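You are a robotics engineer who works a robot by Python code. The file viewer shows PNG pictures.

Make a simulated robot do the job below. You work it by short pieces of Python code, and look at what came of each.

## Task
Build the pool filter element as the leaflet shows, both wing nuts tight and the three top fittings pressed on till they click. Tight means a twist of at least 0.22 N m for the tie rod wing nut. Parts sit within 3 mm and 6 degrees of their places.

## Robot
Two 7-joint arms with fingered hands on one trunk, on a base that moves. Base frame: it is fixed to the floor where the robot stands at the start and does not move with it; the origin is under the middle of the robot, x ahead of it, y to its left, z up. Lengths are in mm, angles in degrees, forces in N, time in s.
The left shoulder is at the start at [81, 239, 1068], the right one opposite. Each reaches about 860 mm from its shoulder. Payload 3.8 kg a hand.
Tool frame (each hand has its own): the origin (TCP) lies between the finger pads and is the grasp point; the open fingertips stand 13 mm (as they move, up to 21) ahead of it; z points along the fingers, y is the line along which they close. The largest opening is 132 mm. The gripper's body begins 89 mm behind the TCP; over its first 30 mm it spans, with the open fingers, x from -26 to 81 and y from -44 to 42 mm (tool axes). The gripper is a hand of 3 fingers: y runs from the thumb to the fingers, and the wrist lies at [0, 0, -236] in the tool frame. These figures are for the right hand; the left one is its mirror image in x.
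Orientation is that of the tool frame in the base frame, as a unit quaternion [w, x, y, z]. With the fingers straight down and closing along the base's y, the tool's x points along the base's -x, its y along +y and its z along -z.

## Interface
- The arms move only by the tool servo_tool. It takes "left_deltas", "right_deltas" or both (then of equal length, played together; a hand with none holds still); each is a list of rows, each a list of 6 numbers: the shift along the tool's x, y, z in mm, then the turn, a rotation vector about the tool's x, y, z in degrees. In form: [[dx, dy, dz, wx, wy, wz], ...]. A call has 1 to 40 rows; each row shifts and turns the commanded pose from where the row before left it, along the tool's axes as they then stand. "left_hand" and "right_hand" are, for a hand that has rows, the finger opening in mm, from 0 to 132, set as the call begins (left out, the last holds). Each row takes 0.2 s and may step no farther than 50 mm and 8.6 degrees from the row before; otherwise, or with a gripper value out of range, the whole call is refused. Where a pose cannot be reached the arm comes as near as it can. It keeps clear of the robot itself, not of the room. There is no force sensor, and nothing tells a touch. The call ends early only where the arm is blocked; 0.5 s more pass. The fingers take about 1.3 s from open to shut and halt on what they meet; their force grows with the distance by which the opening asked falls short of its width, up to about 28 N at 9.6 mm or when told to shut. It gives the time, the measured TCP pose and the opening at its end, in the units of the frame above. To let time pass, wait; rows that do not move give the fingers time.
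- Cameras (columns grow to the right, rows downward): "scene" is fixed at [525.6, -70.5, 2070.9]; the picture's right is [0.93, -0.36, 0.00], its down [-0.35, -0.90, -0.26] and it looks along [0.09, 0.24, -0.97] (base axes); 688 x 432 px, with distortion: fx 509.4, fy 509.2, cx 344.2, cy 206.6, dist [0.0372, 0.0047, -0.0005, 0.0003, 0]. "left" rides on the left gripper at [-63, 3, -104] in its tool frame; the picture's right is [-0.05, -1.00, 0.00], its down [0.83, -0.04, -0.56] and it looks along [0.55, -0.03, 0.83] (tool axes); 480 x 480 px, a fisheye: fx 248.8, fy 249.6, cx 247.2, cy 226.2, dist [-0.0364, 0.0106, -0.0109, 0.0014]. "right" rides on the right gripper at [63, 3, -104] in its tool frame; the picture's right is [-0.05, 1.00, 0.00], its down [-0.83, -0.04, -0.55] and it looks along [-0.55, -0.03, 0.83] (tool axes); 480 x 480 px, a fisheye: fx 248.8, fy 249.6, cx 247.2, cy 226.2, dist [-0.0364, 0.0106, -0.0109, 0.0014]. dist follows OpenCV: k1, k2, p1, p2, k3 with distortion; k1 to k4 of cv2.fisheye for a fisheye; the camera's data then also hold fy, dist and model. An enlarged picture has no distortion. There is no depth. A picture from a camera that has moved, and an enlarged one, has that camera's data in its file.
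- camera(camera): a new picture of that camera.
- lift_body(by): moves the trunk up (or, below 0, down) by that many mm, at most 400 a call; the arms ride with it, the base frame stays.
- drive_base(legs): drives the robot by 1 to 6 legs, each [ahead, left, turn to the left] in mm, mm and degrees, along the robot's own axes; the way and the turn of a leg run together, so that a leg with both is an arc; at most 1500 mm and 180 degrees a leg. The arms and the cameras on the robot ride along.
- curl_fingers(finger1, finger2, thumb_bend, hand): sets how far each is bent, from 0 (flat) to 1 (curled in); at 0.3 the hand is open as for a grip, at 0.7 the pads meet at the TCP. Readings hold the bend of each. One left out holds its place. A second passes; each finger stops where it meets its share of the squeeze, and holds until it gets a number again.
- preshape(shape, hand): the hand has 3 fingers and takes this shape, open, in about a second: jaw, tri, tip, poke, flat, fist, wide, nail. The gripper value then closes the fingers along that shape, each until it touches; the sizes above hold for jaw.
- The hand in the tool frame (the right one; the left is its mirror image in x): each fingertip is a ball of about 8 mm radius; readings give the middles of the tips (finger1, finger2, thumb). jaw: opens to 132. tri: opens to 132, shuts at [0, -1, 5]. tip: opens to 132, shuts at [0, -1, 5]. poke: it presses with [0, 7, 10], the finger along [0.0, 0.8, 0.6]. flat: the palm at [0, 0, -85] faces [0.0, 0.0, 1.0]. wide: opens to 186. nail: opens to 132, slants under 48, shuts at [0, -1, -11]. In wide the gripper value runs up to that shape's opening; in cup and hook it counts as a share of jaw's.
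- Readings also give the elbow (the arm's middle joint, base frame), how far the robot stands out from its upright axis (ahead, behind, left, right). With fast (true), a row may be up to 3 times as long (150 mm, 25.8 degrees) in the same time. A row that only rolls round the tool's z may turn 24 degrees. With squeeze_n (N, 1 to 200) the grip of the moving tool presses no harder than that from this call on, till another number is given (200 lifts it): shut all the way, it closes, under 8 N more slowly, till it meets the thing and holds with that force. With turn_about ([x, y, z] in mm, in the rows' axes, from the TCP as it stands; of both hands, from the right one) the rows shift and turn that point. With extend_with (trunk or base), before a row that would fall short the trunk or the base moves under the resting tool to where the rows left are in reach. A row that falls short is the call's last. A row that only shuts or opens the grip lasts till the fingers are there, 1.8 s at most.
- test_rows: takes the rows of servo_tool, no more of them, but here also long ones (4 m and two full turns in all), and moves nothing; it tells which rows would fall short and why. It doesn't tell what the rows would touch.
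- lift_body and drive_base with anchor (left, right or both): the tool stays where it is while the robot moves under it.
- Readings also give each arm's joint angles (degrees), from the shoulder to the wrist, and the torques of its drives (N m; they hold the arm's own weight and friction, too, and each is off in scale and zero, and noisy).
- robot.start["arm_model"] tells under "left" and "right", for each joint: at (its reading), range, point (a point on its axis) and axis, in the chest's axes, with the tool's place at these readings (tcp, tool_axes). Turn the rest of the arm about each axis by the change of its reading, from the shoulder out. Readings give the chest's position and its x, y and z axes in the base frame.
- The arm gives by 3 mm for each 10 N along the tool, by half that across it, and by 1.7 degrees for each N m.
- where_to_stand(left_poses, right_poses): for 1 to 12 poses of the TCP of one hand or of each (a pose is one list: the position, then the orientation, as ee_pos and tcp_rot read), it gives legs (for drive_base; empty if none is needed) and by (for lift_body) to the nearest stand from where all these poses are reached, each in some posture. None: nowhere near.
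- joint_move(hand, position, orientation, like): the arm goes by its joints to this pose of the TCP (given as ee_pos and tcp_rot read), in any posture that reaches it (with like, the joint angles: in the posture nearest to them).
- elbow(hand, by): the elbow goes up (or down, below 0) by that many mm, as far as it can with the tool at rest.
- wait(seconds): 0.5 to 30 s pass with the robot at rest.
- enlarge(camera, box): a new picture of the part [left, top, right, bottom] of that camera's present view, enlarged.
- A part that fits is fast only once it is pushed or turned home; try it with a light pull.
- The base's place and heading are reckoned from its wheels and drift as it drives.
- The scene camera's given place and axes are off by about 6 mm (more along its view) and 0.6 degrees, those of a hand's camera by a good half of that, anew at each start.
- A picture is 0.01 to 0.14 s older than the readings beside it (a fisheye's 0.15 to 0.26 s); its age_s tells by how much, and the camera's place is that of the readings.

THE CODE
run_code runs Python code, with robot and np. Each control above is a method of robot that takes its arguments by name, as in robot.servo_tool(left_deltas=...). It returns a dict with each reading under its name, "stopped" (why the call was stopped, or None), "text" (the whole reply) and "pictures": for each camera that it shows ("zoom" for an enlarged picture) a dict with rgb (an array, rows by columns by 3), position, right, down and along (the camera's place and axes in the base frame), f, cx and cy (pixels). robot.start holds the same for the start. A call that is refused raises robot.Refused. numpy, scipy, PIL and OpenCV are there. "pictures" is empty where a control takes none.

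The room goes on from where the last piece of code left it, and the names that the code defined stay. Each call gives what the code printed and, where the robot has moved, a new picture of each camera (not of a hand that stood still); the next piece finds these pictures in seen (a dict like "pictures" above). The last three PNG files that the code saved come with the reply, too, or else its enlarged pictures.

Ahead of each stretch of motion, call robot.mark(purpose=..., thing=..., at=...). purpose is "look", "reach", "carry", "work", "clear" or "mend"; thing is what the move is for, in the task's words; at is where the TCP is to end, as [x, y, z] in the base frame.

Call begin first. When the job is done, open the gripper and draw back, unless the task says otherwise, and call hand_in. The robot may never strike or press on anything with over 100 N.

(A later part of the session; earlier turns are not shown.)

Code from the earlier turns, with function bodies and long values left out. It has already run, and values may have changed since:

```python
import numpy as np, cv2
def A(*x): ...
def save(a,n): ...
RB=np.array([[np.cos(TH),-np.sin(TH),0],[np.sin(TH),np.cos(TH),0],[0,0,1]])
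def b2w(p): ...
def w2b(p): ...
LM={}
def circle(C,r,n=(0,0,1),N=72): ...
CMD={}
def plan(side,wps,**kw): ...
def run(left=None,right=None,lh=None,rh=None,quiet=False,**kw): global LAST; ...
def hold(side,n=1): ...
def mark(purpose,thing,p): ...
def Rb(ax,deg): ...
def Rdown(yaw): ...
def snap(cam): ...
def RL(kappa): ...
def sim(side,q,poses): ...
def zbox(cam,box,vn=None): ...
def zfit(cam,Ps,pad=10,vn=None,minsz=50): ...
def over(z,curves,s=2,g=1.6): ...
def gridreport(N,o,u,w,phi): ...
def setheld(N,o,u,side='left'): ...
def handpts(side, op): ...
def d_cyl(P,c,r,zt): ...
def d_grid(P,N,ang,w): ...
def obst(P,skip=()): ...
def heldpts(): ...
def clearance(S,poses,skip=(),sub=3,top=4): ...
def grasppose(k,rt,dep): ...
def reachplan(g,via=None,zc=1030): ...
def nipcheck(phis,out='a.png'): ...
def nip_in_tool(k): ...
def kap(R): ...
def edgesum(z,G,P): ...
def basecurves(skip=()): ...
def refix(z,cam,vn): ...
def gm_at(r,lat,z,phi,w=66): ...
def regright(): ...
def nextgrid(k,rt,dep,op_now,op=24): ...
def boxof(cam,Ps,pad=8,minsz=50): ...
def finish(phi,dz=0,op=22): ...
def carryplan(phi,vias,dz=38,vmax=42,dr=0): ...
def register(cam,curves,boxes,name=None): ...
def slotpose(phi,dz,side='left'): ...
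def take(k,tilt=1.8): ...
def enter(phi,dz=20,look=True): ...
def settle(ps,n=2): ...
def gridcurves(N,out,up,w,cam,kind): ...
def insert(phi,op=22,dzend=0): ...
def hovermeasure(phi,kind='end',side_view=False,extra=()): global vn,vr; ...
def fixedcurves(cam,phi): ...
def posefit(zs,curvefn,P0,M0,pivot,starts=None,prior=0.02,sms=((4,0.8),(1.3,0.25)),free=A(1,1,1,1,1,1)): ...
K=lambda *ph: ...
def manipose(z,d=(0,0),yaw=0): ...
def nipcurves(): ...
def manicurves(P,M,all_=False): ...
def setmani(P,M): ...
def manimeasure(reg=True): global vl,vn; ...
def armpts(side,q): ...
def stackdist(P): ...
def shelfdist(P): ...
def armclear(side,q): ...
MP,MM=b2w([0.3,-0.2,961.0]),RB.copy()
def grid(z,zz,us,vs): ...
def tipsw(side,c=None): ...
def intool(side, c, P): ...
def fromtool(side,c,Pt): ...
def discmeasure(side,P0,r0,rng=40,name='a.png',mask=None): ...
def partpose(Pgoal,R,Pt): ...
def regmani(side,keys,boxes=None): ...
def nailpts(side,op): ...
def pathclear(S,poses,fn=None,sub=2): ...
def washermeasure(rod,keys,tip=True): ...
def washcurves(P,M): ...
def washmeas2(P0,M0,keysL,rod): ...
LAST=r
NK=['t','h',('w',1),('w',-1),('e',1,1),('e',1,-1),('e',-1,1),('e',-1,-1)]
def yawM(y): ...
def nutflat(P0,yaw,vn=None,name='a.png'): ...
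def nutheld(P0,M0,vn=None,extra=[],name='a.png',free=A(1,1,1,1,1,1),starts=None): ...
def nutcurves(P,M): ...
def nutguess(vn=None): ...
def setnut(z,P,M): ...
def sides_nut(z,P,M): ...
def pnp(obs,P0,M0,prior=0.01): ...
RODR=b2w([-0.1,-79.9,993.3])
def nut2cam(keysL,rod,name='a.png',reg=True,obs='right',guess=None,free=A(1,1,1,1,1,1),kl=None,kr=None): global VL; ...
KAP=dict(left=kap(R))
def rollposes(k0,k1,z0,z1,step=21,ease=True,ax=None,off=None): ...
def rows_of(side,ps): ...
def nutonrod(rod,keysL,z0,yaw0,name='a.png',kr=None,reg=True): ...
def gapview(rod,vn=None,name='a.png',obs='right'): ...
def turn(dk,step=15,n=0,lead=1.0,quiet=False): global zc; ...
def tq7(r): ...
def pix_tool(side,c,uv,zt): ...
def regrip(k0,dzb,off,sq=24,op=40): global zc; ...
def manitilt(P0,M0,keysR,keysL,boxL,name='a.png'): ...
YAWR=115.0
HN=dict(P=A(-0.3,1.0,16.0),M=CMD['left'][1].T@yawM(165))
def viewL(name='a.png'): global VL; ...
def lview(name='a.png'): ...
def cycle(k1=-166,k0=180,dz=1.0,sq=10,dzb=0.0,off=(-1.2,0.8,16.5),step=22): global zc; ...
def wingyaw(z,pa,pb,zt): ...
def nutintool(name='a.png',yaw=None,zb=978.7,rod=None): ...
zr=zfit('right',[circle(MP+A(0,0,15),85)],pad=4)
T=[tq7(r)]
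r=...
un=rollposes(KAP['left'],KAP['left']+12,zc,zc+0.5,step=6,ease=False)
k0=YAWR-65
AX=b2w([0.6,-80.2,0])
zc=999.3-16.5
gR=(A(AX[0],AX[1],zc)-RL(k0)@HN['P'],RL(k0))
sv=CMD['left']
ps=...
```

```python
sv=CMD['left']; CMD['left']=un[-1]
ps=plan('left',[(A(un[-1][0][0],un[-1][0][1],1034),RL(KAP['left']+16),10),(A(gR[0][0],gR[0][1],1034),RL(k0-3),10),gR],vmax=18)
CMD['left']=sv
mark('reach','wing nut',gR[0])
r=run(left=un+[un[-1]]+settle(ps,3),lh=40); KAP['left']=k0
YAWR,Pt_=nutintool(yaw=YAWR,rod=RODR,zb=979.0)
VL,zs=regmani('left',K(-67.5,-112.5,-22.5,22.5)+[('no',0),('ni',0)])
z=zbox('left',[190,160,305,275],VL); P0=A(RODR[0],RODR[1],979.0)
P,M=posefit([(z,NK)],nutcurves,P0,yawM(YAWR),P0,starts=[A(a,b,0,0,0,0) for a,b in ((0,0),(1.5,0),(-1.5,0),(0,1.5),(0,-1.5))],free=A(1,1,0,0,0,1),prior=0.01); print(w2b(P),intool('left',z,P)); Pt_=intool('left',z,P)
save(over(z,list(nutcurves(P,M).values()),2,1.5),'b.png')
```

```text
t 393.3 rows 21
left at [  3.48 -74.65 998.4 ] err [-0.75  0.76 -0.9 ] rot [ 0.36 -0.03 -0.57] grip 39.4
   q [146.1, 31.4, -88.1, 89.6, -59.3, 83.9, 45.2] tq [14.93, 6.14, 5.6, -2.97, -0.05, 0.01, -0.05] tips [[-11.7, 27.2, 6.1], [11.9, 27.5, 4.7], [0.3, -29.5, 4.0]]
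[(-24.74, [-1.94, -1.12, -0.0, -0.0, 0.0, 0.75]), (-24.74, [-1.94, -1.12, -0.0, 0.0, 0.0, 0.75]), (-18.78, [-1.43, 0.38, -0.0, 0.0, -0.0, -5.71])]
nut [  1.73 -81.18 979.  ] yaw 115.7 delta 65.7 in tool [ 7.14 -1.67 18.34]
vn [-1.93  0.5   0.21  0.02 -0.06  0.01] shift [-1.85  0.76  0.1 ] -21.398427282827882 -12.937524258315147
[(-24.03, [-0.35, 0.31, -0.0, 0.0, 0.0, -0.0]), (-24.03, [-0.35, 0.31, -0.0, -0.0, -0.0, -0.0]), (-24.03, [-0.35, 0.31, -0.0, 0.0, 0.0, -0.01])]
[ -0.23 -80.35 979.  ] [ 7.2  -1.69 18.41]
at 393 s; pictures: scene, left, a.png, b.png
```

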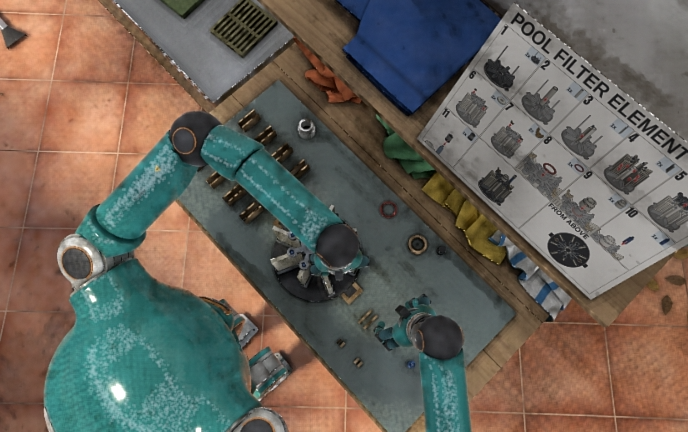

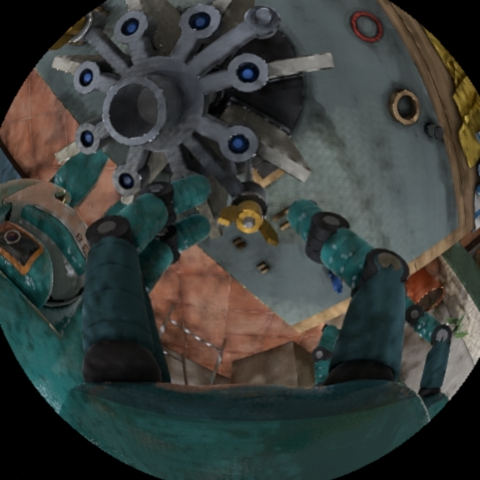

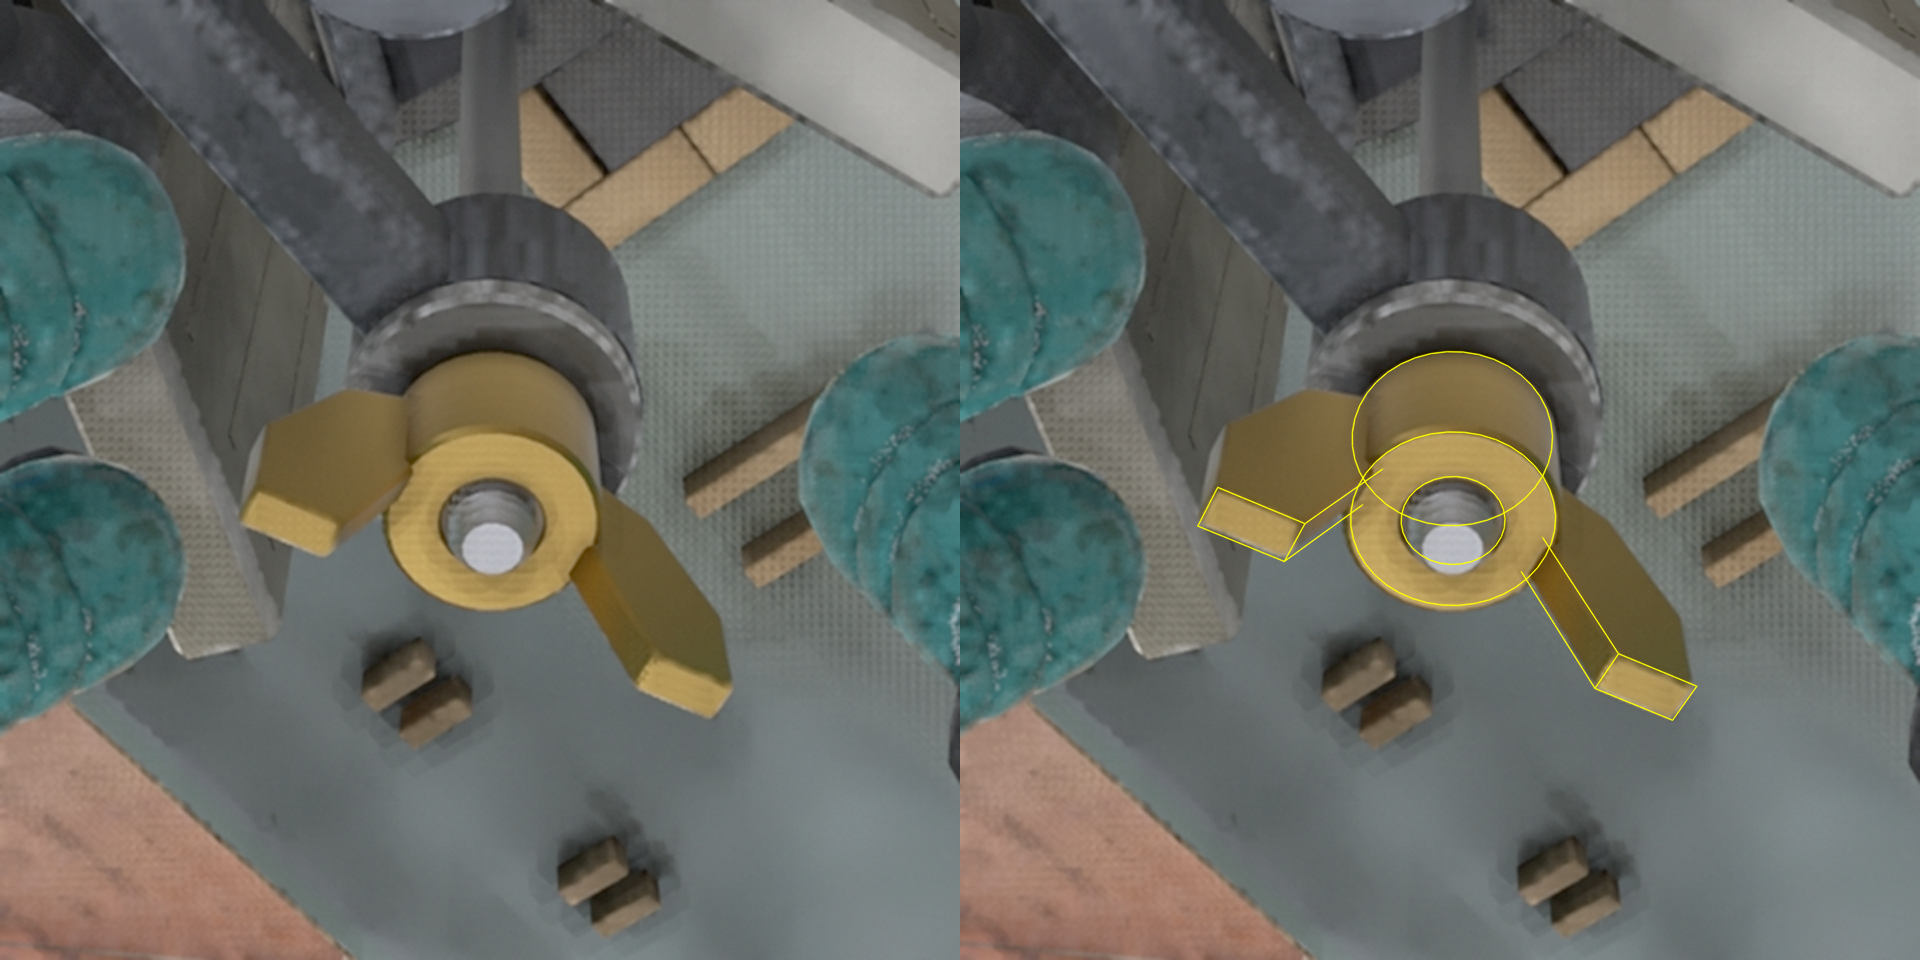

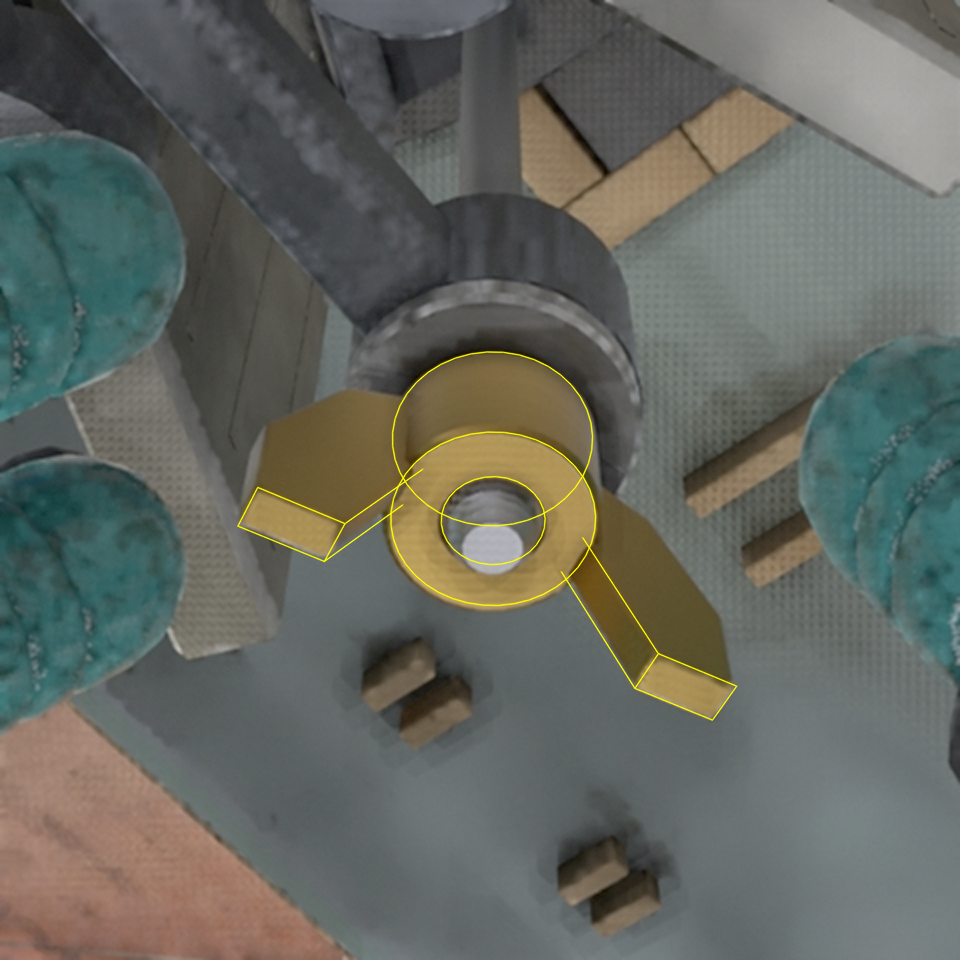

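```python
R=RL(KAP['left'])
AX=AX+R@A(1.2,-1.3,0); AX[2]=0; zc+=0.7
p=A(AX[0],AX[1],zc)-R@HN['P']
mark('work','wing nut',p)
r=run(left=[(p,R)]*3,lh=13,squeeze_n=26); print('tq',tq7(r))
for dk in (24,24,24):
    r=turn(dk,step=8,quiet=True); print(KAP['left'],'tq',tq7(r),r['left_grip_width'],r['stopped'])
y,Pt_=nutintool(yaw=YAWR-72,rod=RODR)
```

```text
t 394.4 rows 3
left at [  4.55 -75.74 998.5 ] err [ 0.1   1.43 -1.5 ] rot [ 0.36 -0.03 -0.57] grip 14.2
   q [146.1, 31.2, -88.0, 89.3, -59.3, 84.0, 45.2] tq [14.72, 5.33, 5.29, -2.92, 0.09, 0.1, -0.05] tips [[-11.2, 7.4, 1.7], [12.4, 11.9, 4.4], [-0.1, -10.7, 1.8]]
tq -0.05
26.0 tq -0.06 9.4 None
2.0 tq -0.24 11.0 None
-22.0 tq -0.27 11.3 None
[(-23.28, [-1.92, 0.1, 0.0, 0.0, 0.0, 13.07]), (-22.55, [-1.62, 0.29, -0.0, -0.0, -0.0, 4.06]), (-22.55, [-1.62, 0.29, -0.0, 0.0, -0.0, 4.03])]
nut [ -1.56 -81.15 978.7 ] yaw 56.8 delta 78.8 in tool [ 7.31 -0.34 20.47]
at 398 s; pictures: scene, left, a.png
```

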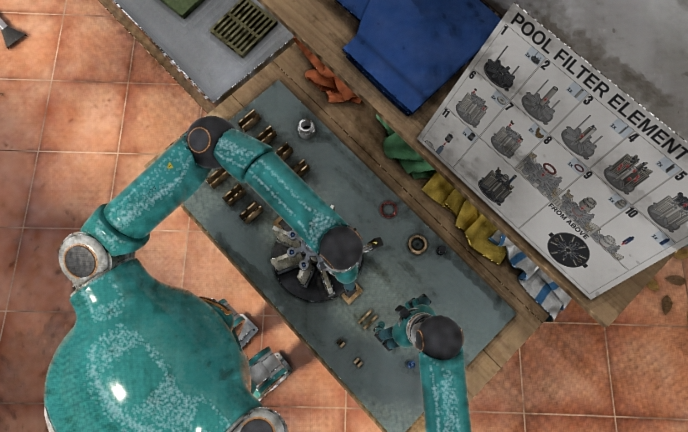

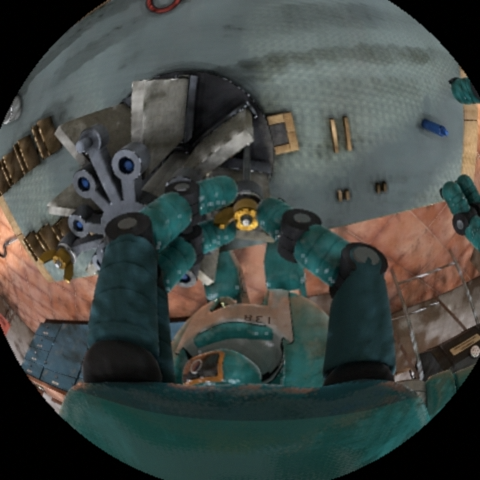

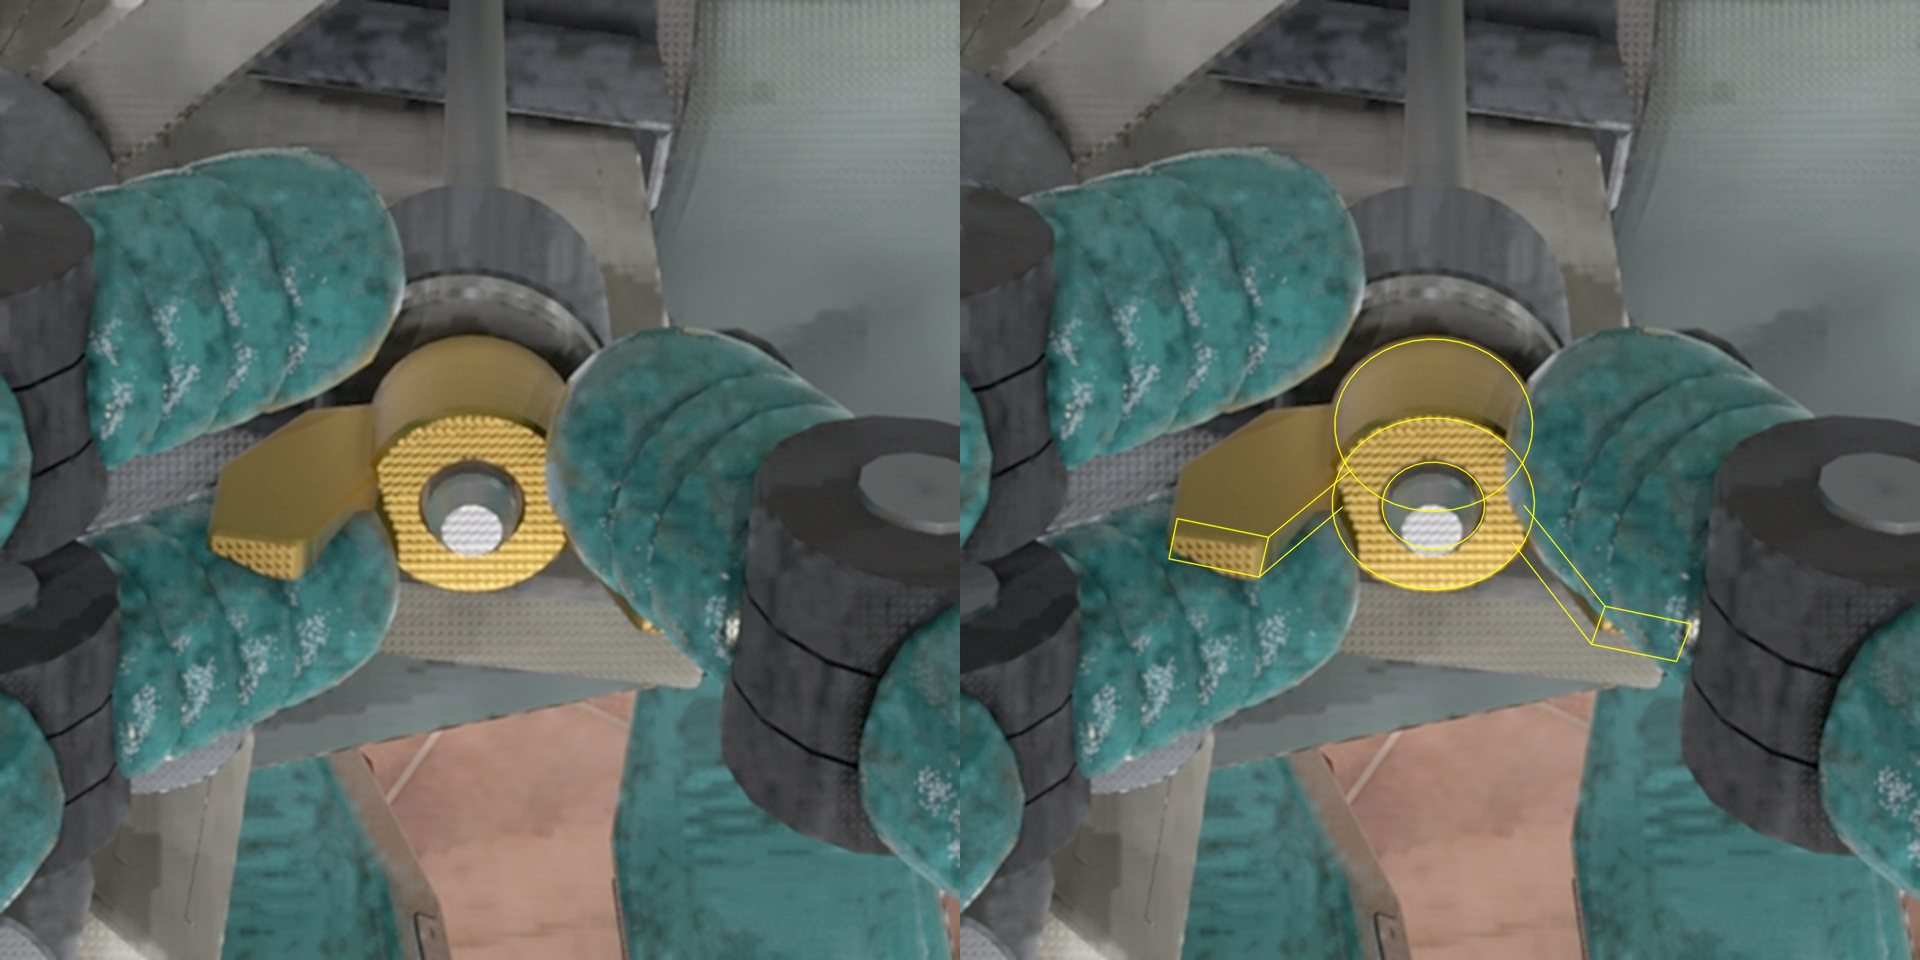

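```python
r=turn(16,step=8,n=1,quiet=True); print(KAP['left'],'tq',tq7(r),r['left_grip_width'],r['stopped'], r['left_joint torques'])
y,Pt_=nutintool(yaw=56.8-14,rod=RODR)
c=robot.camera(camera='left'); print([k for k in c.keys()])
```

```text
-38.0 tq -0.31 11.2 None [14.77, 5.4, 6.1, -1.49, -0.15, -0.2, -0.31]
[(-23.63, [-1.75, -0.09, -0.0, 0.0, 0.0, 8.75]), (-23.61, [-1.72, -0.21, 0.0, -0.0, -0.0, 3.29]), (-23.26, [-1.75, -0.34, 0.0, 0.0, 0.0, 2.04])]
nut [ -1.32 -81.15 978.7 ] yaw 51.5 delta 89.5 in tool [ 6.64 -0.72 19.7 ]
['stopped', 'text', 'taken', 'pictures']
at 398 s; pictures: scene, left, a.png
```

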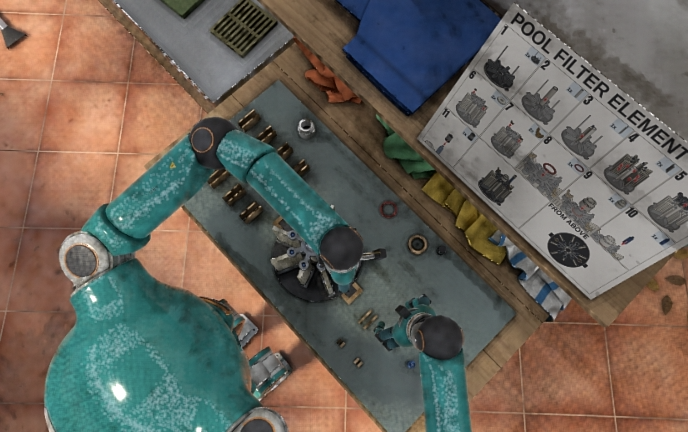

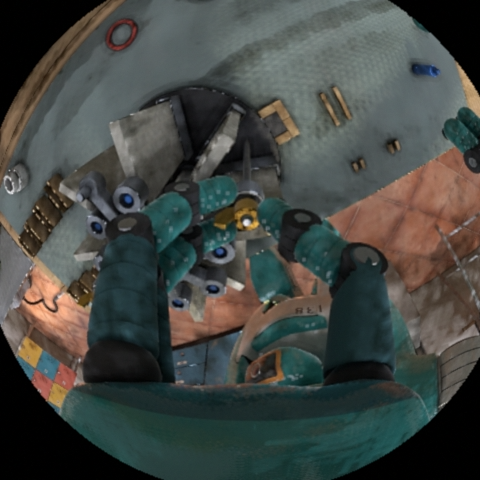

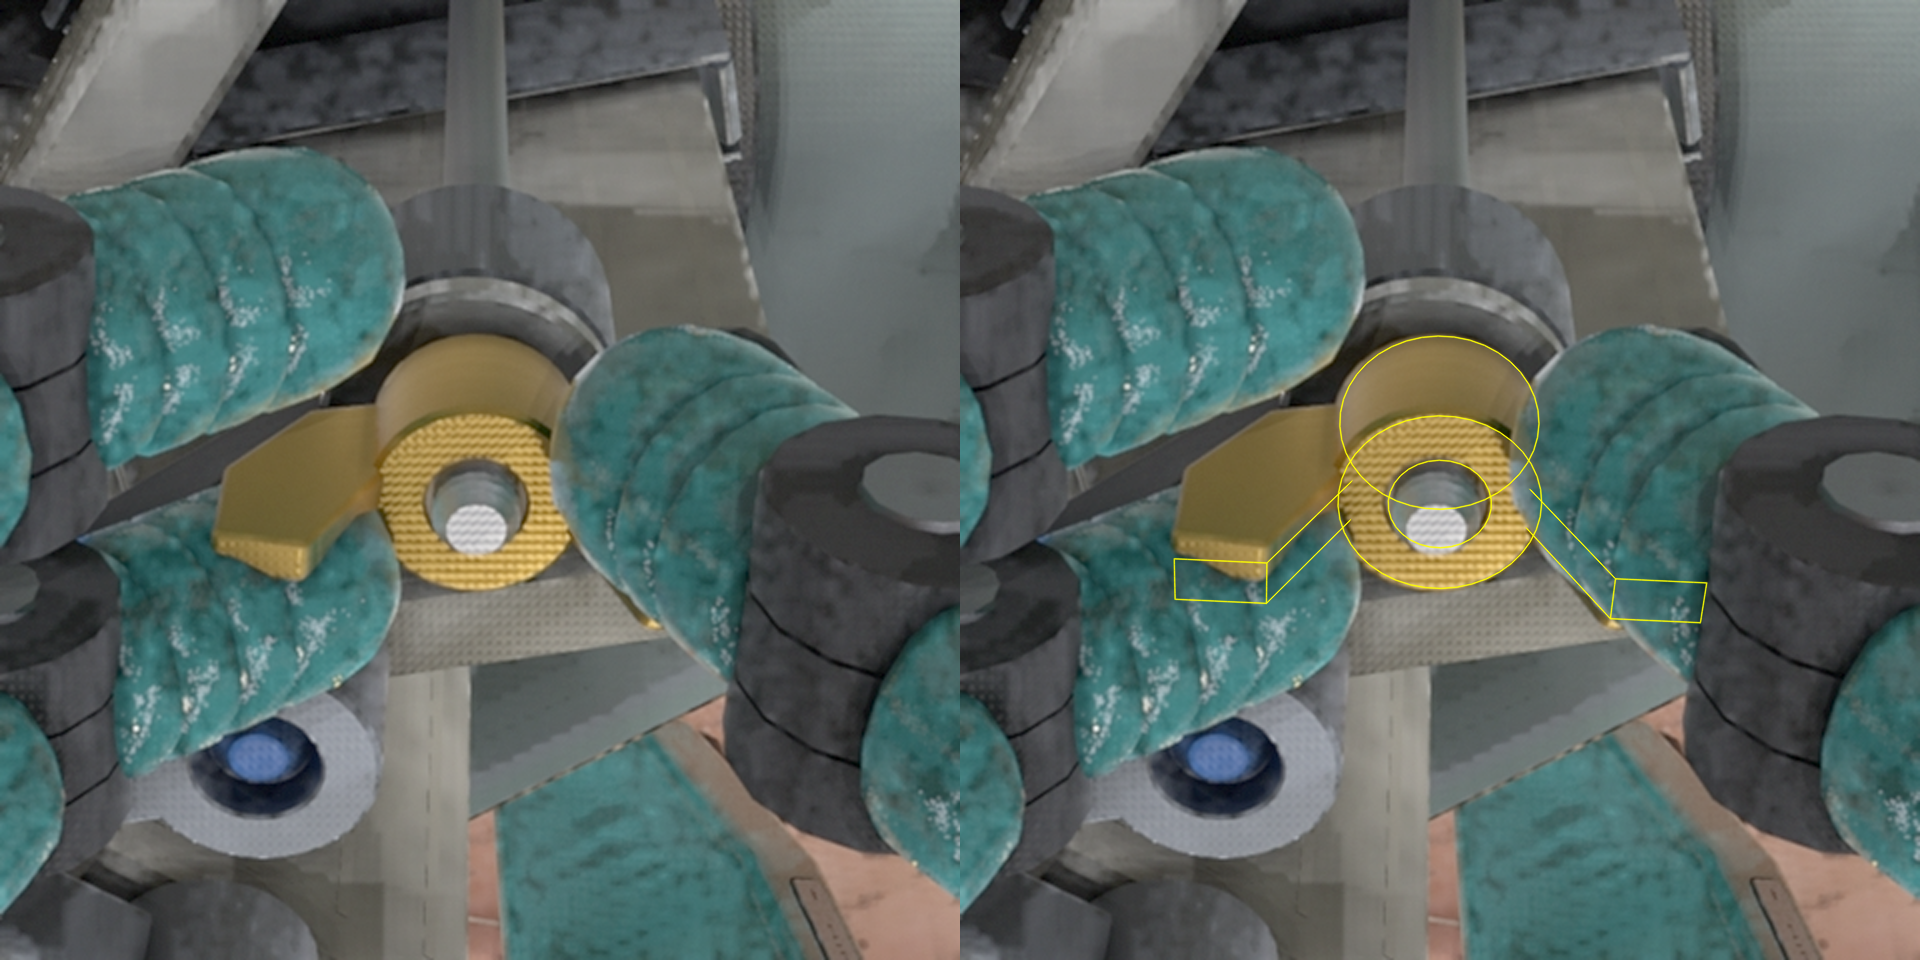

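```python
r=turn(16,step=8,n=1,quiet=True); T=[tq7(r)]
for i in range(3):
    r=robot.wait(seconds=0.5); T.append(tq7(r))
print(KAP['left'],T,r['left_grip_width'],r['left_joint torques'])
z,zr=lview()
```

```text
-54.0 [-0.31, -0.25, -0.25, -0.26] 11.3 [14.72, 4.77, 5.5, -1.55, -0.09, -0.04, -0.26]
at 401 s; pictures: scene, left, a.png
```

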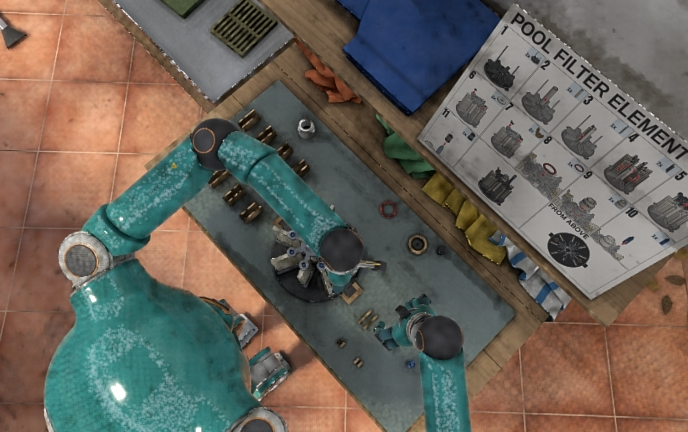

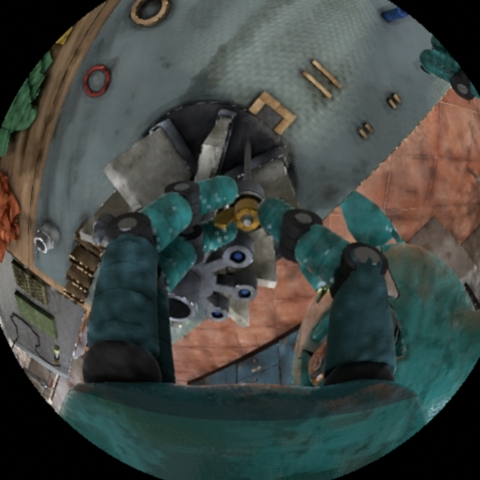

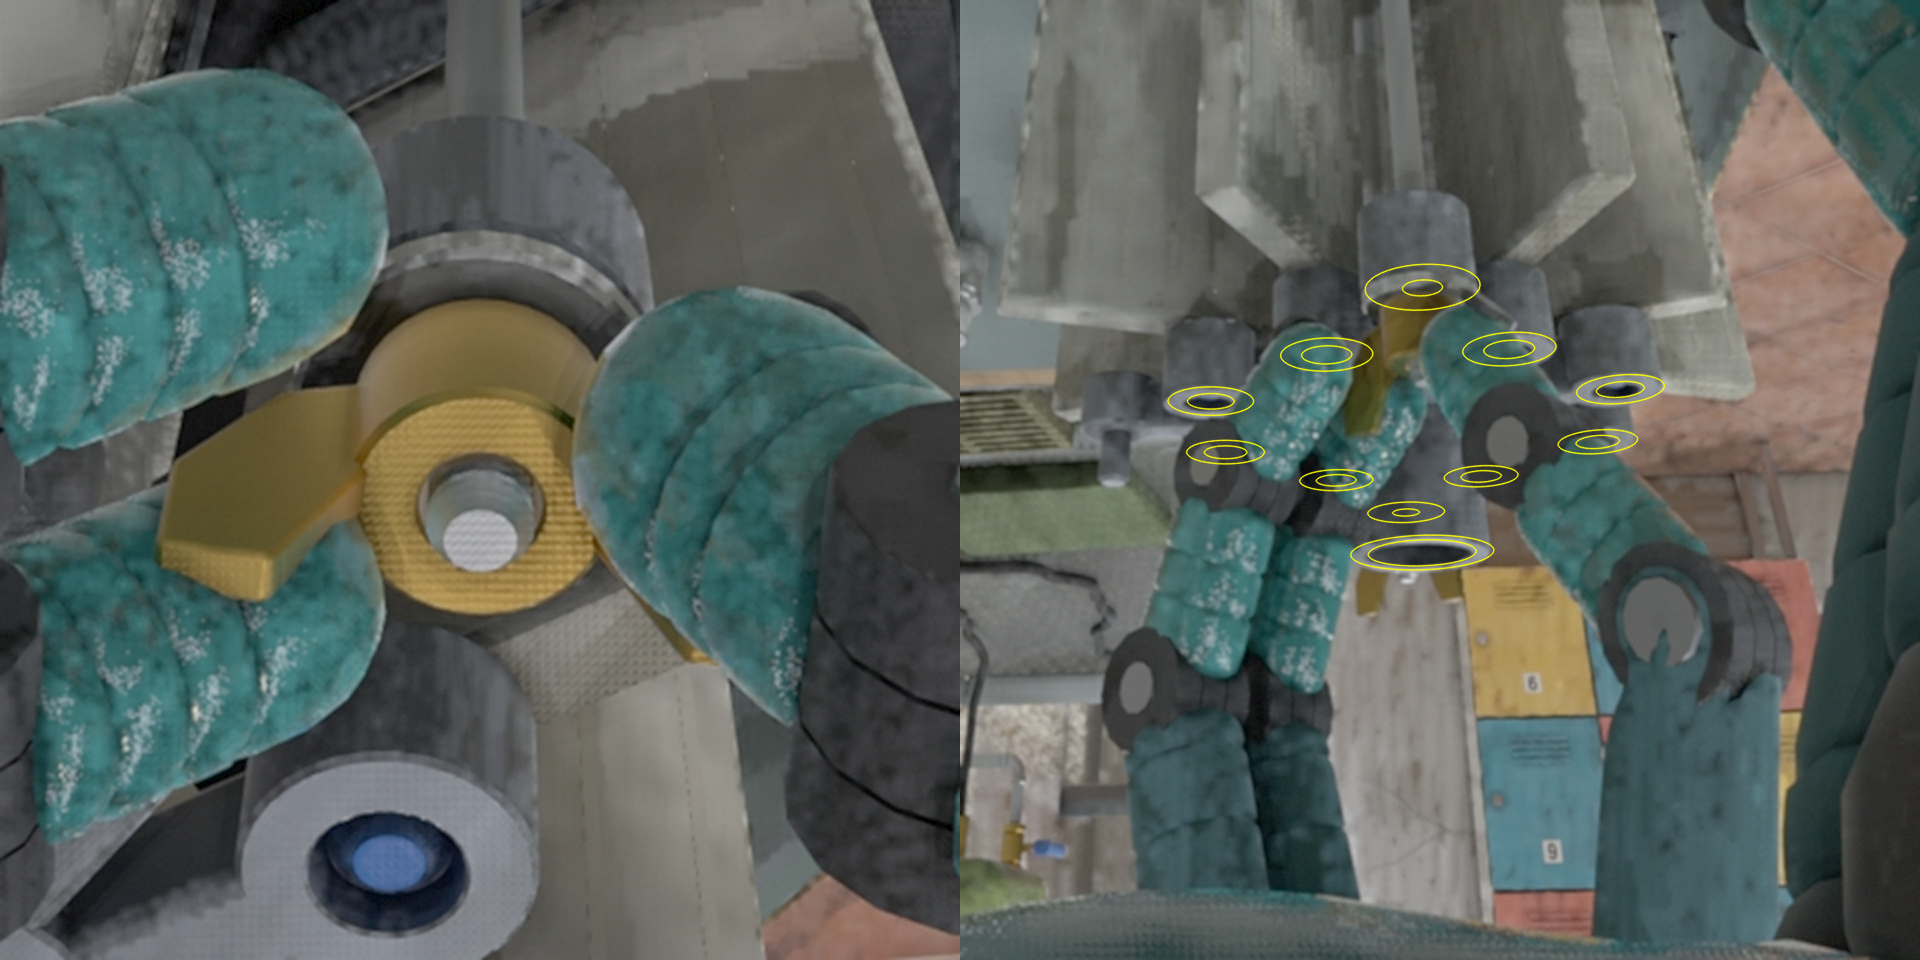

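```python
for i in range(3):
    r=turn(16,step=8,n=1,quiet=True); T=[tq7(r)]
    if T[0]<-0.33:
        for j in range(2):
            r=robot.wait(seconds=0.5); T.append(tq7(r))
    print(KAP['left'],T,r['left_grip_width'],r['left_joint torques'])
    if np.mean(T)<-0.335: break
z,zr=lview()
```

```text
-70.0 [-0.41, -0.38, -0.38] 11.3 [15.65, 5.14, 6.3, -2.14, -0.51, -0.52, -0.38]
at 402 s; pictures: scene, left, a.png
```

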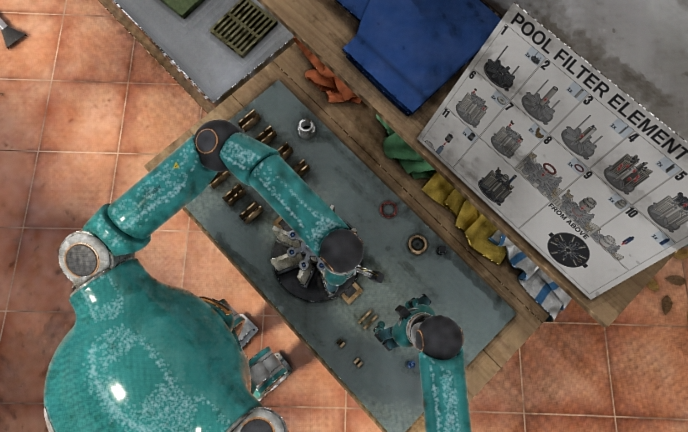

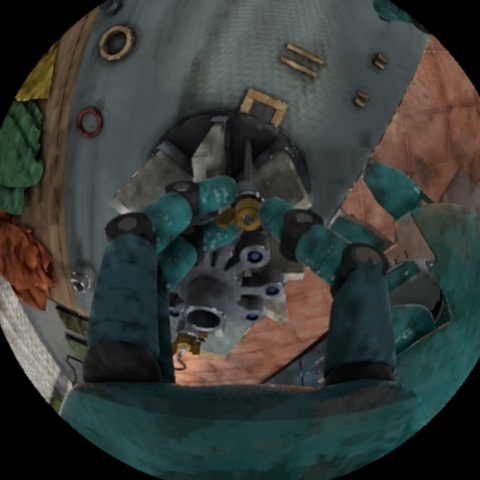

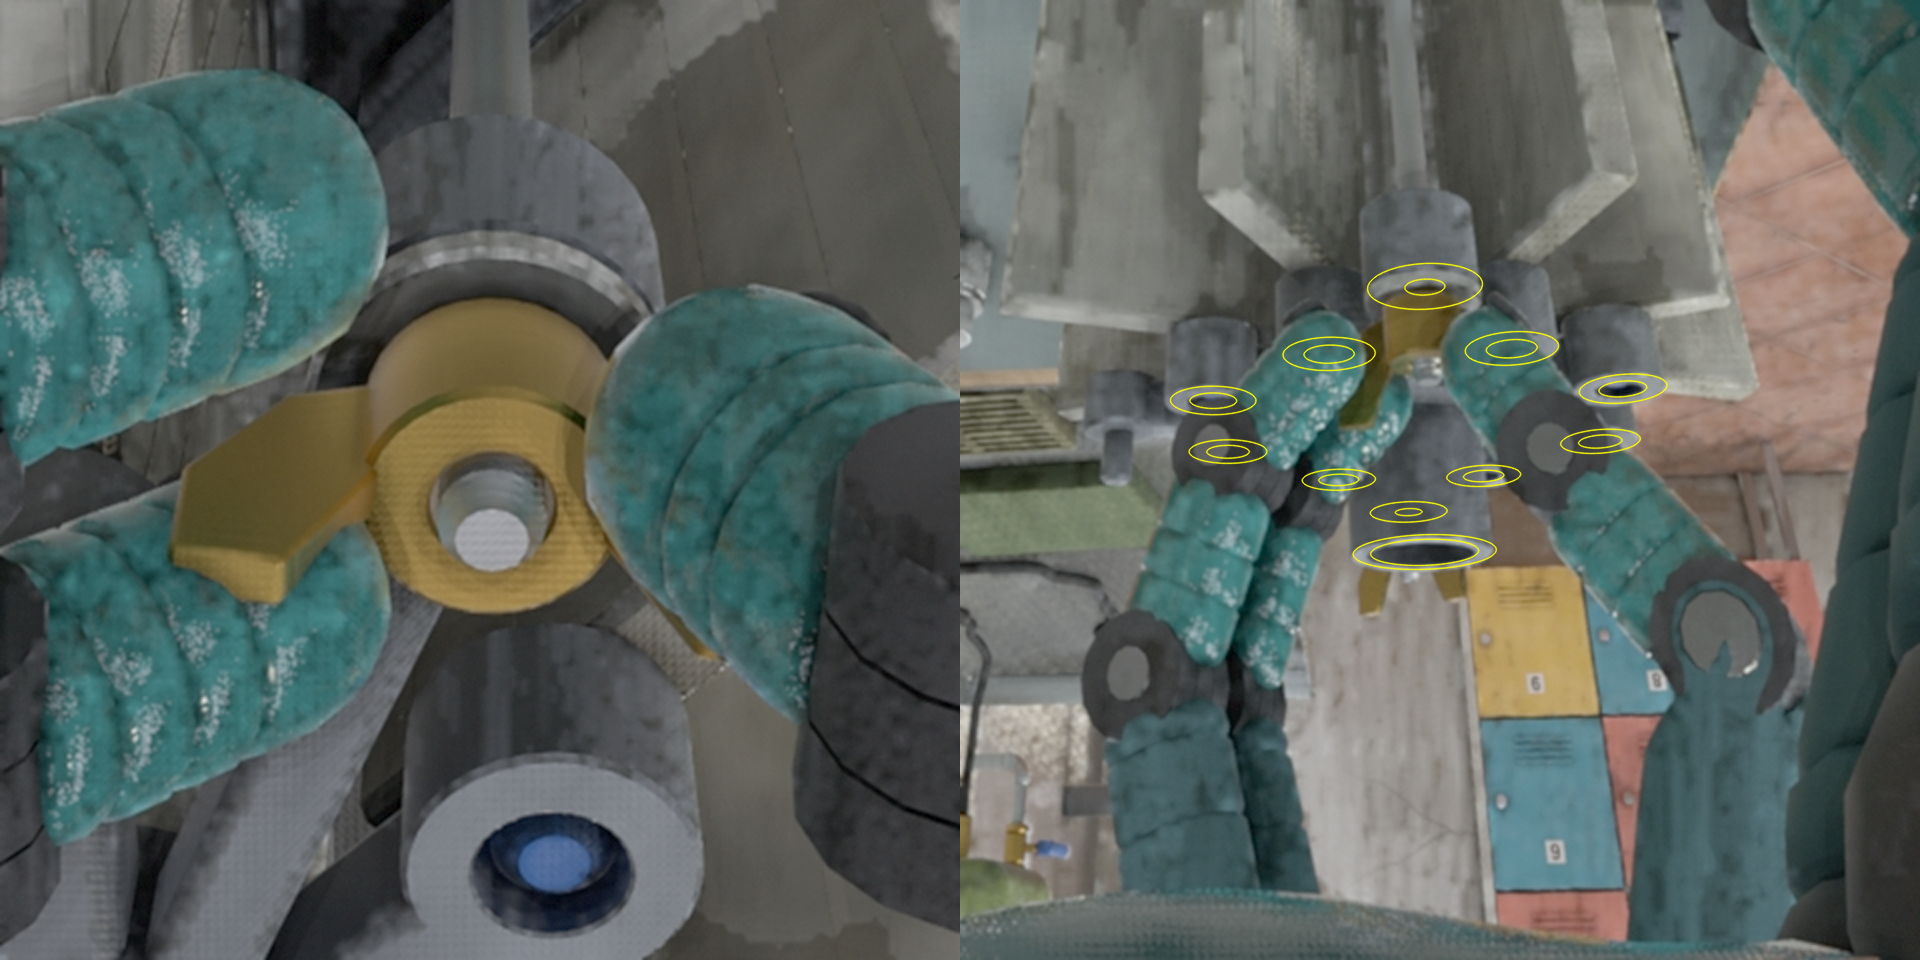

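```python
z1=zbox('scene',[505,130,585,210]); z2=zbox('scene',[565,175,645,255]); z3=zbox('scene',[415,115,530,215])
save(np.hstack([over(z1,[],2,1.0),over(z2,[],2,1.0)]),'a.png'); save(over(z3,[],2,1.0),'b.png')
```

```text
at 402 s; pictures: b.png
```

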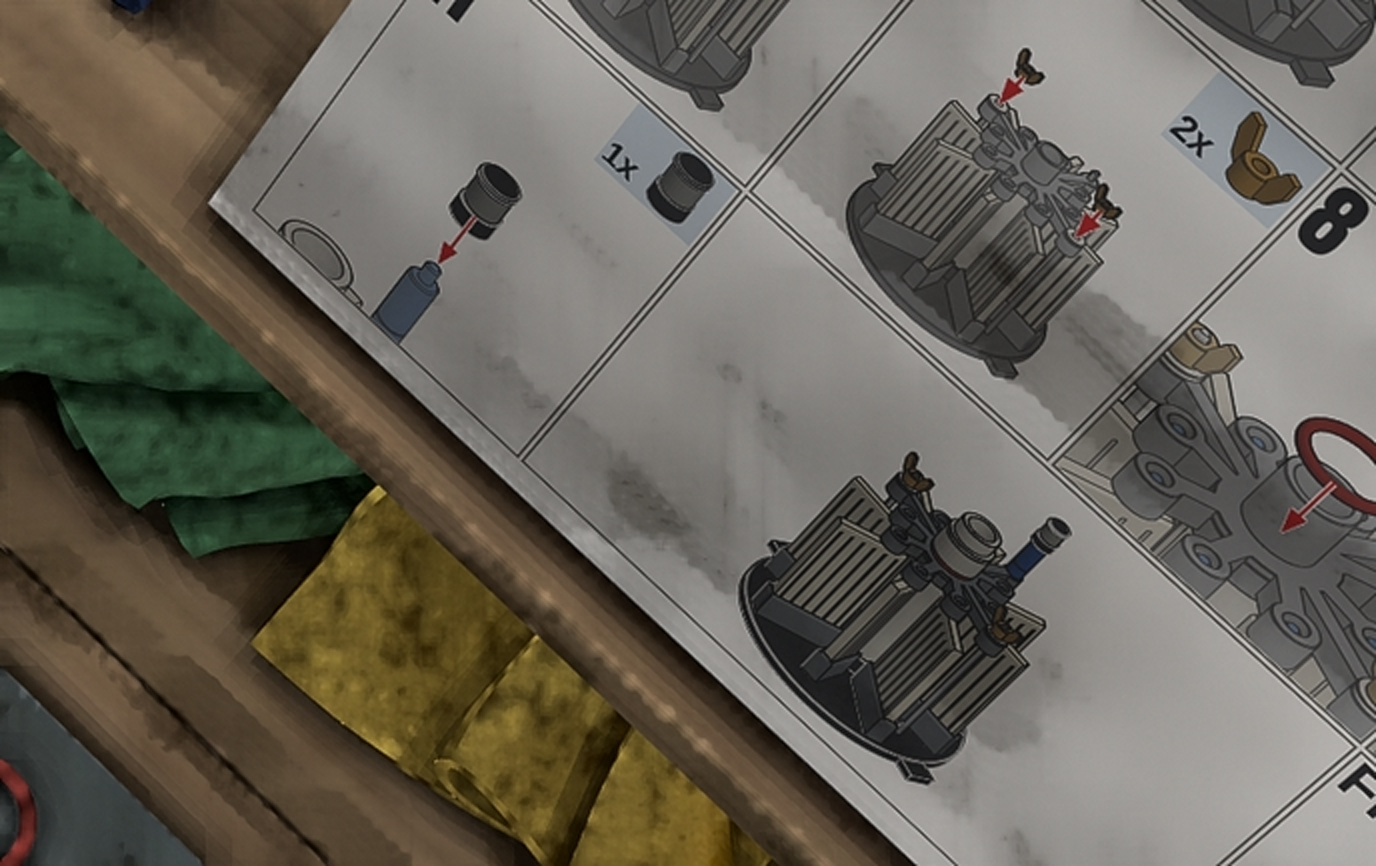

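```python
z1=zbox('scene',[510,130,650,250]); save(over(z1,[],2,1.0),'c.png')
z2=zbox('scene',[350,170,470,290]); save(over(z2,[],2,1.2),'a.png')
print({k:w2b(v) for k,v in LM.items() if k in('oring','union','blue','cap')})
print(LAST['right_joint angles'],LAST['left_joint angles'],LAST['trunk travel left (down, up)'],LAST['chest position'])
```

```text
{'oring': array([212.32, -36.41, 814.83]), 'blue': array([ -14.94, -333.51,  861.65]), 'cap': array([ 232.05, -201.08,  833.6 ]), 'union': array([207.12, 263.84, 852.88])}
[102.1, 94.4, -52.3, 116.5, 118.6, -89.7, -128.1] [135.9, 27.5, -73.2, 87.2, -70.2, 95.2, -69.0] [-375.0, 107.0] [197.1, 26.0, 1073.4]
at 402 s; pictures: c.png, a.png
```

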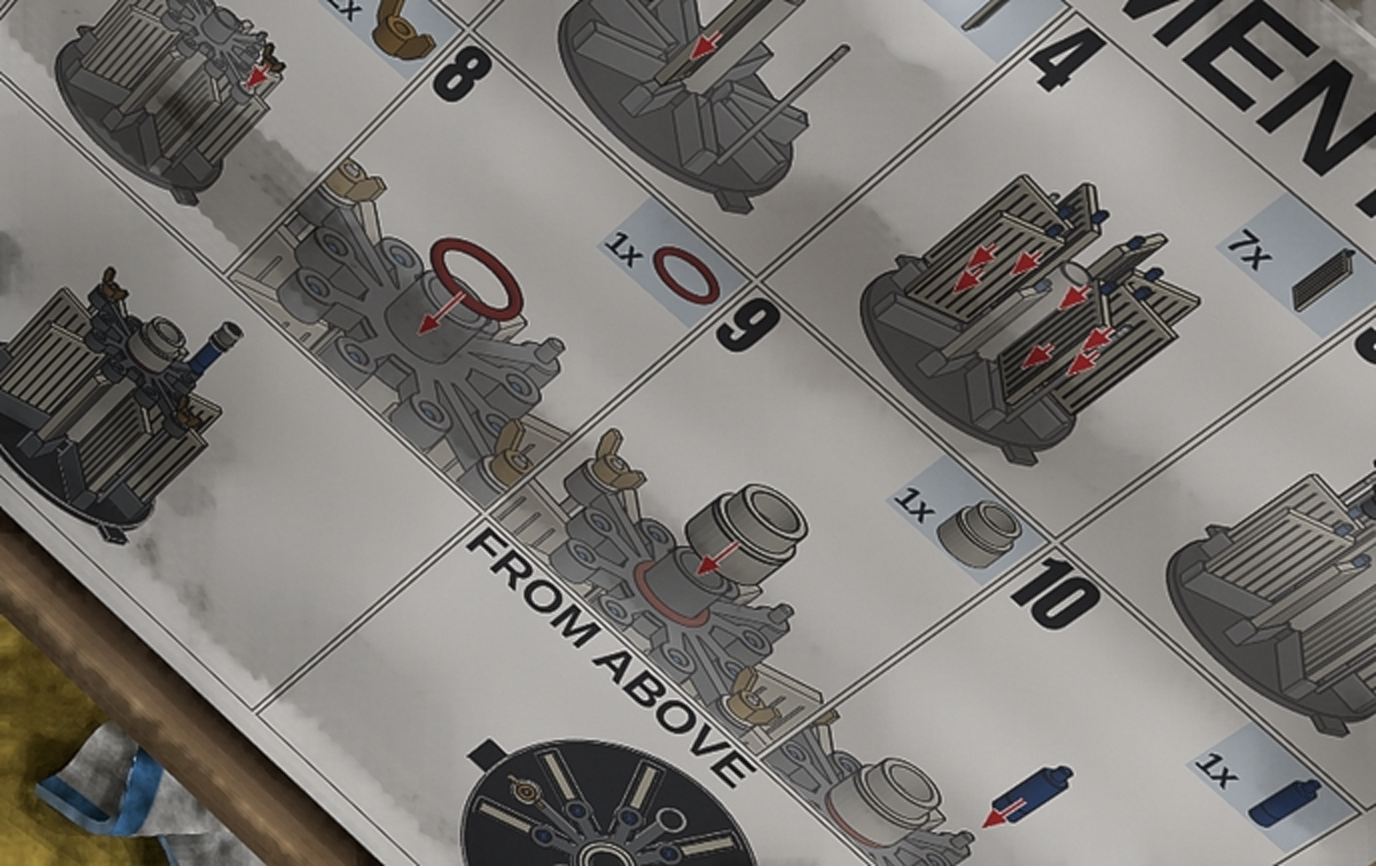

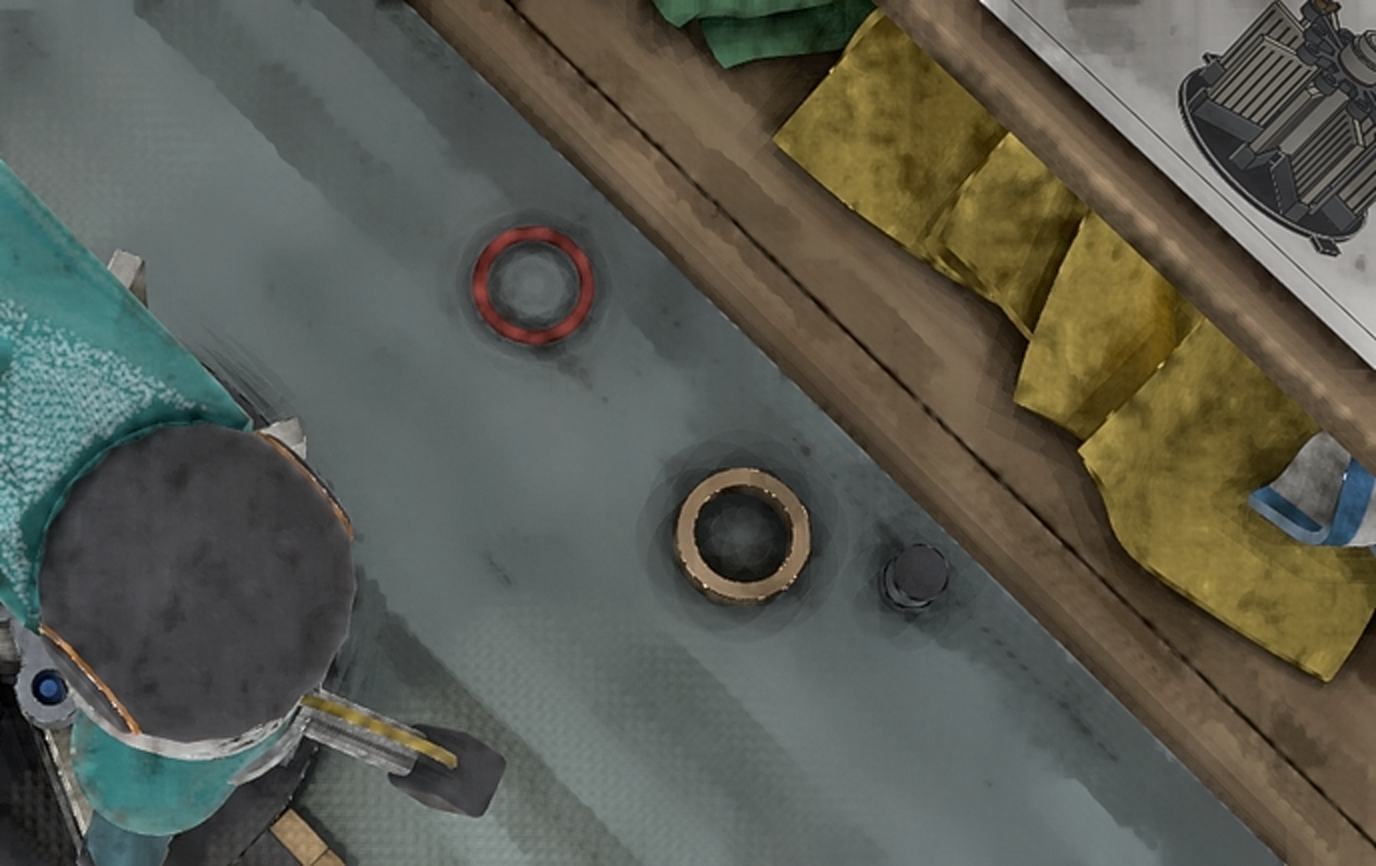

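```python
qR=A(LAST['right_joint angles']); qL=A(LAST['left_joint angles'])
Po=LM['oring']
for k in (-90,-110,-135):
    for lean in (0,8):
        Rg=Rb([0,1,0],-lean)@Rdown(k)
        ps=plan('right',[(b2w(175,-110,935),Rg),(A(Po[0],Po[1],865),Rg),(A(Po[0],Po[1],808),Rg)])
        qs,em=sim('right',qR,ps)
        print(k,lean,'zaxis',(RB.T@Rg[:,2]).round(2),len(ps),round(em,2),qs[-1].round(),[armclear('right',q) for q in qs[[0,len(qs)//2,-3,-1]]],np.min(pathclear(nailpts('right',50),ps),0))
```

```text
Traceback (most recent call last):
  File "code195", line 6, in <module>
    ps=plan('right',[(b2w(175,-110,935),Rg),(A(Po[0],Po[1],865),Rg),(A(Po[0],Po[1],808),Rg)])
                      ~~~^^^^^^^^^^^^^^
TypeError: b2w() takes 1 positional argument but 3 were given
at 402 s; pictures: none, as the robot has not moved
```

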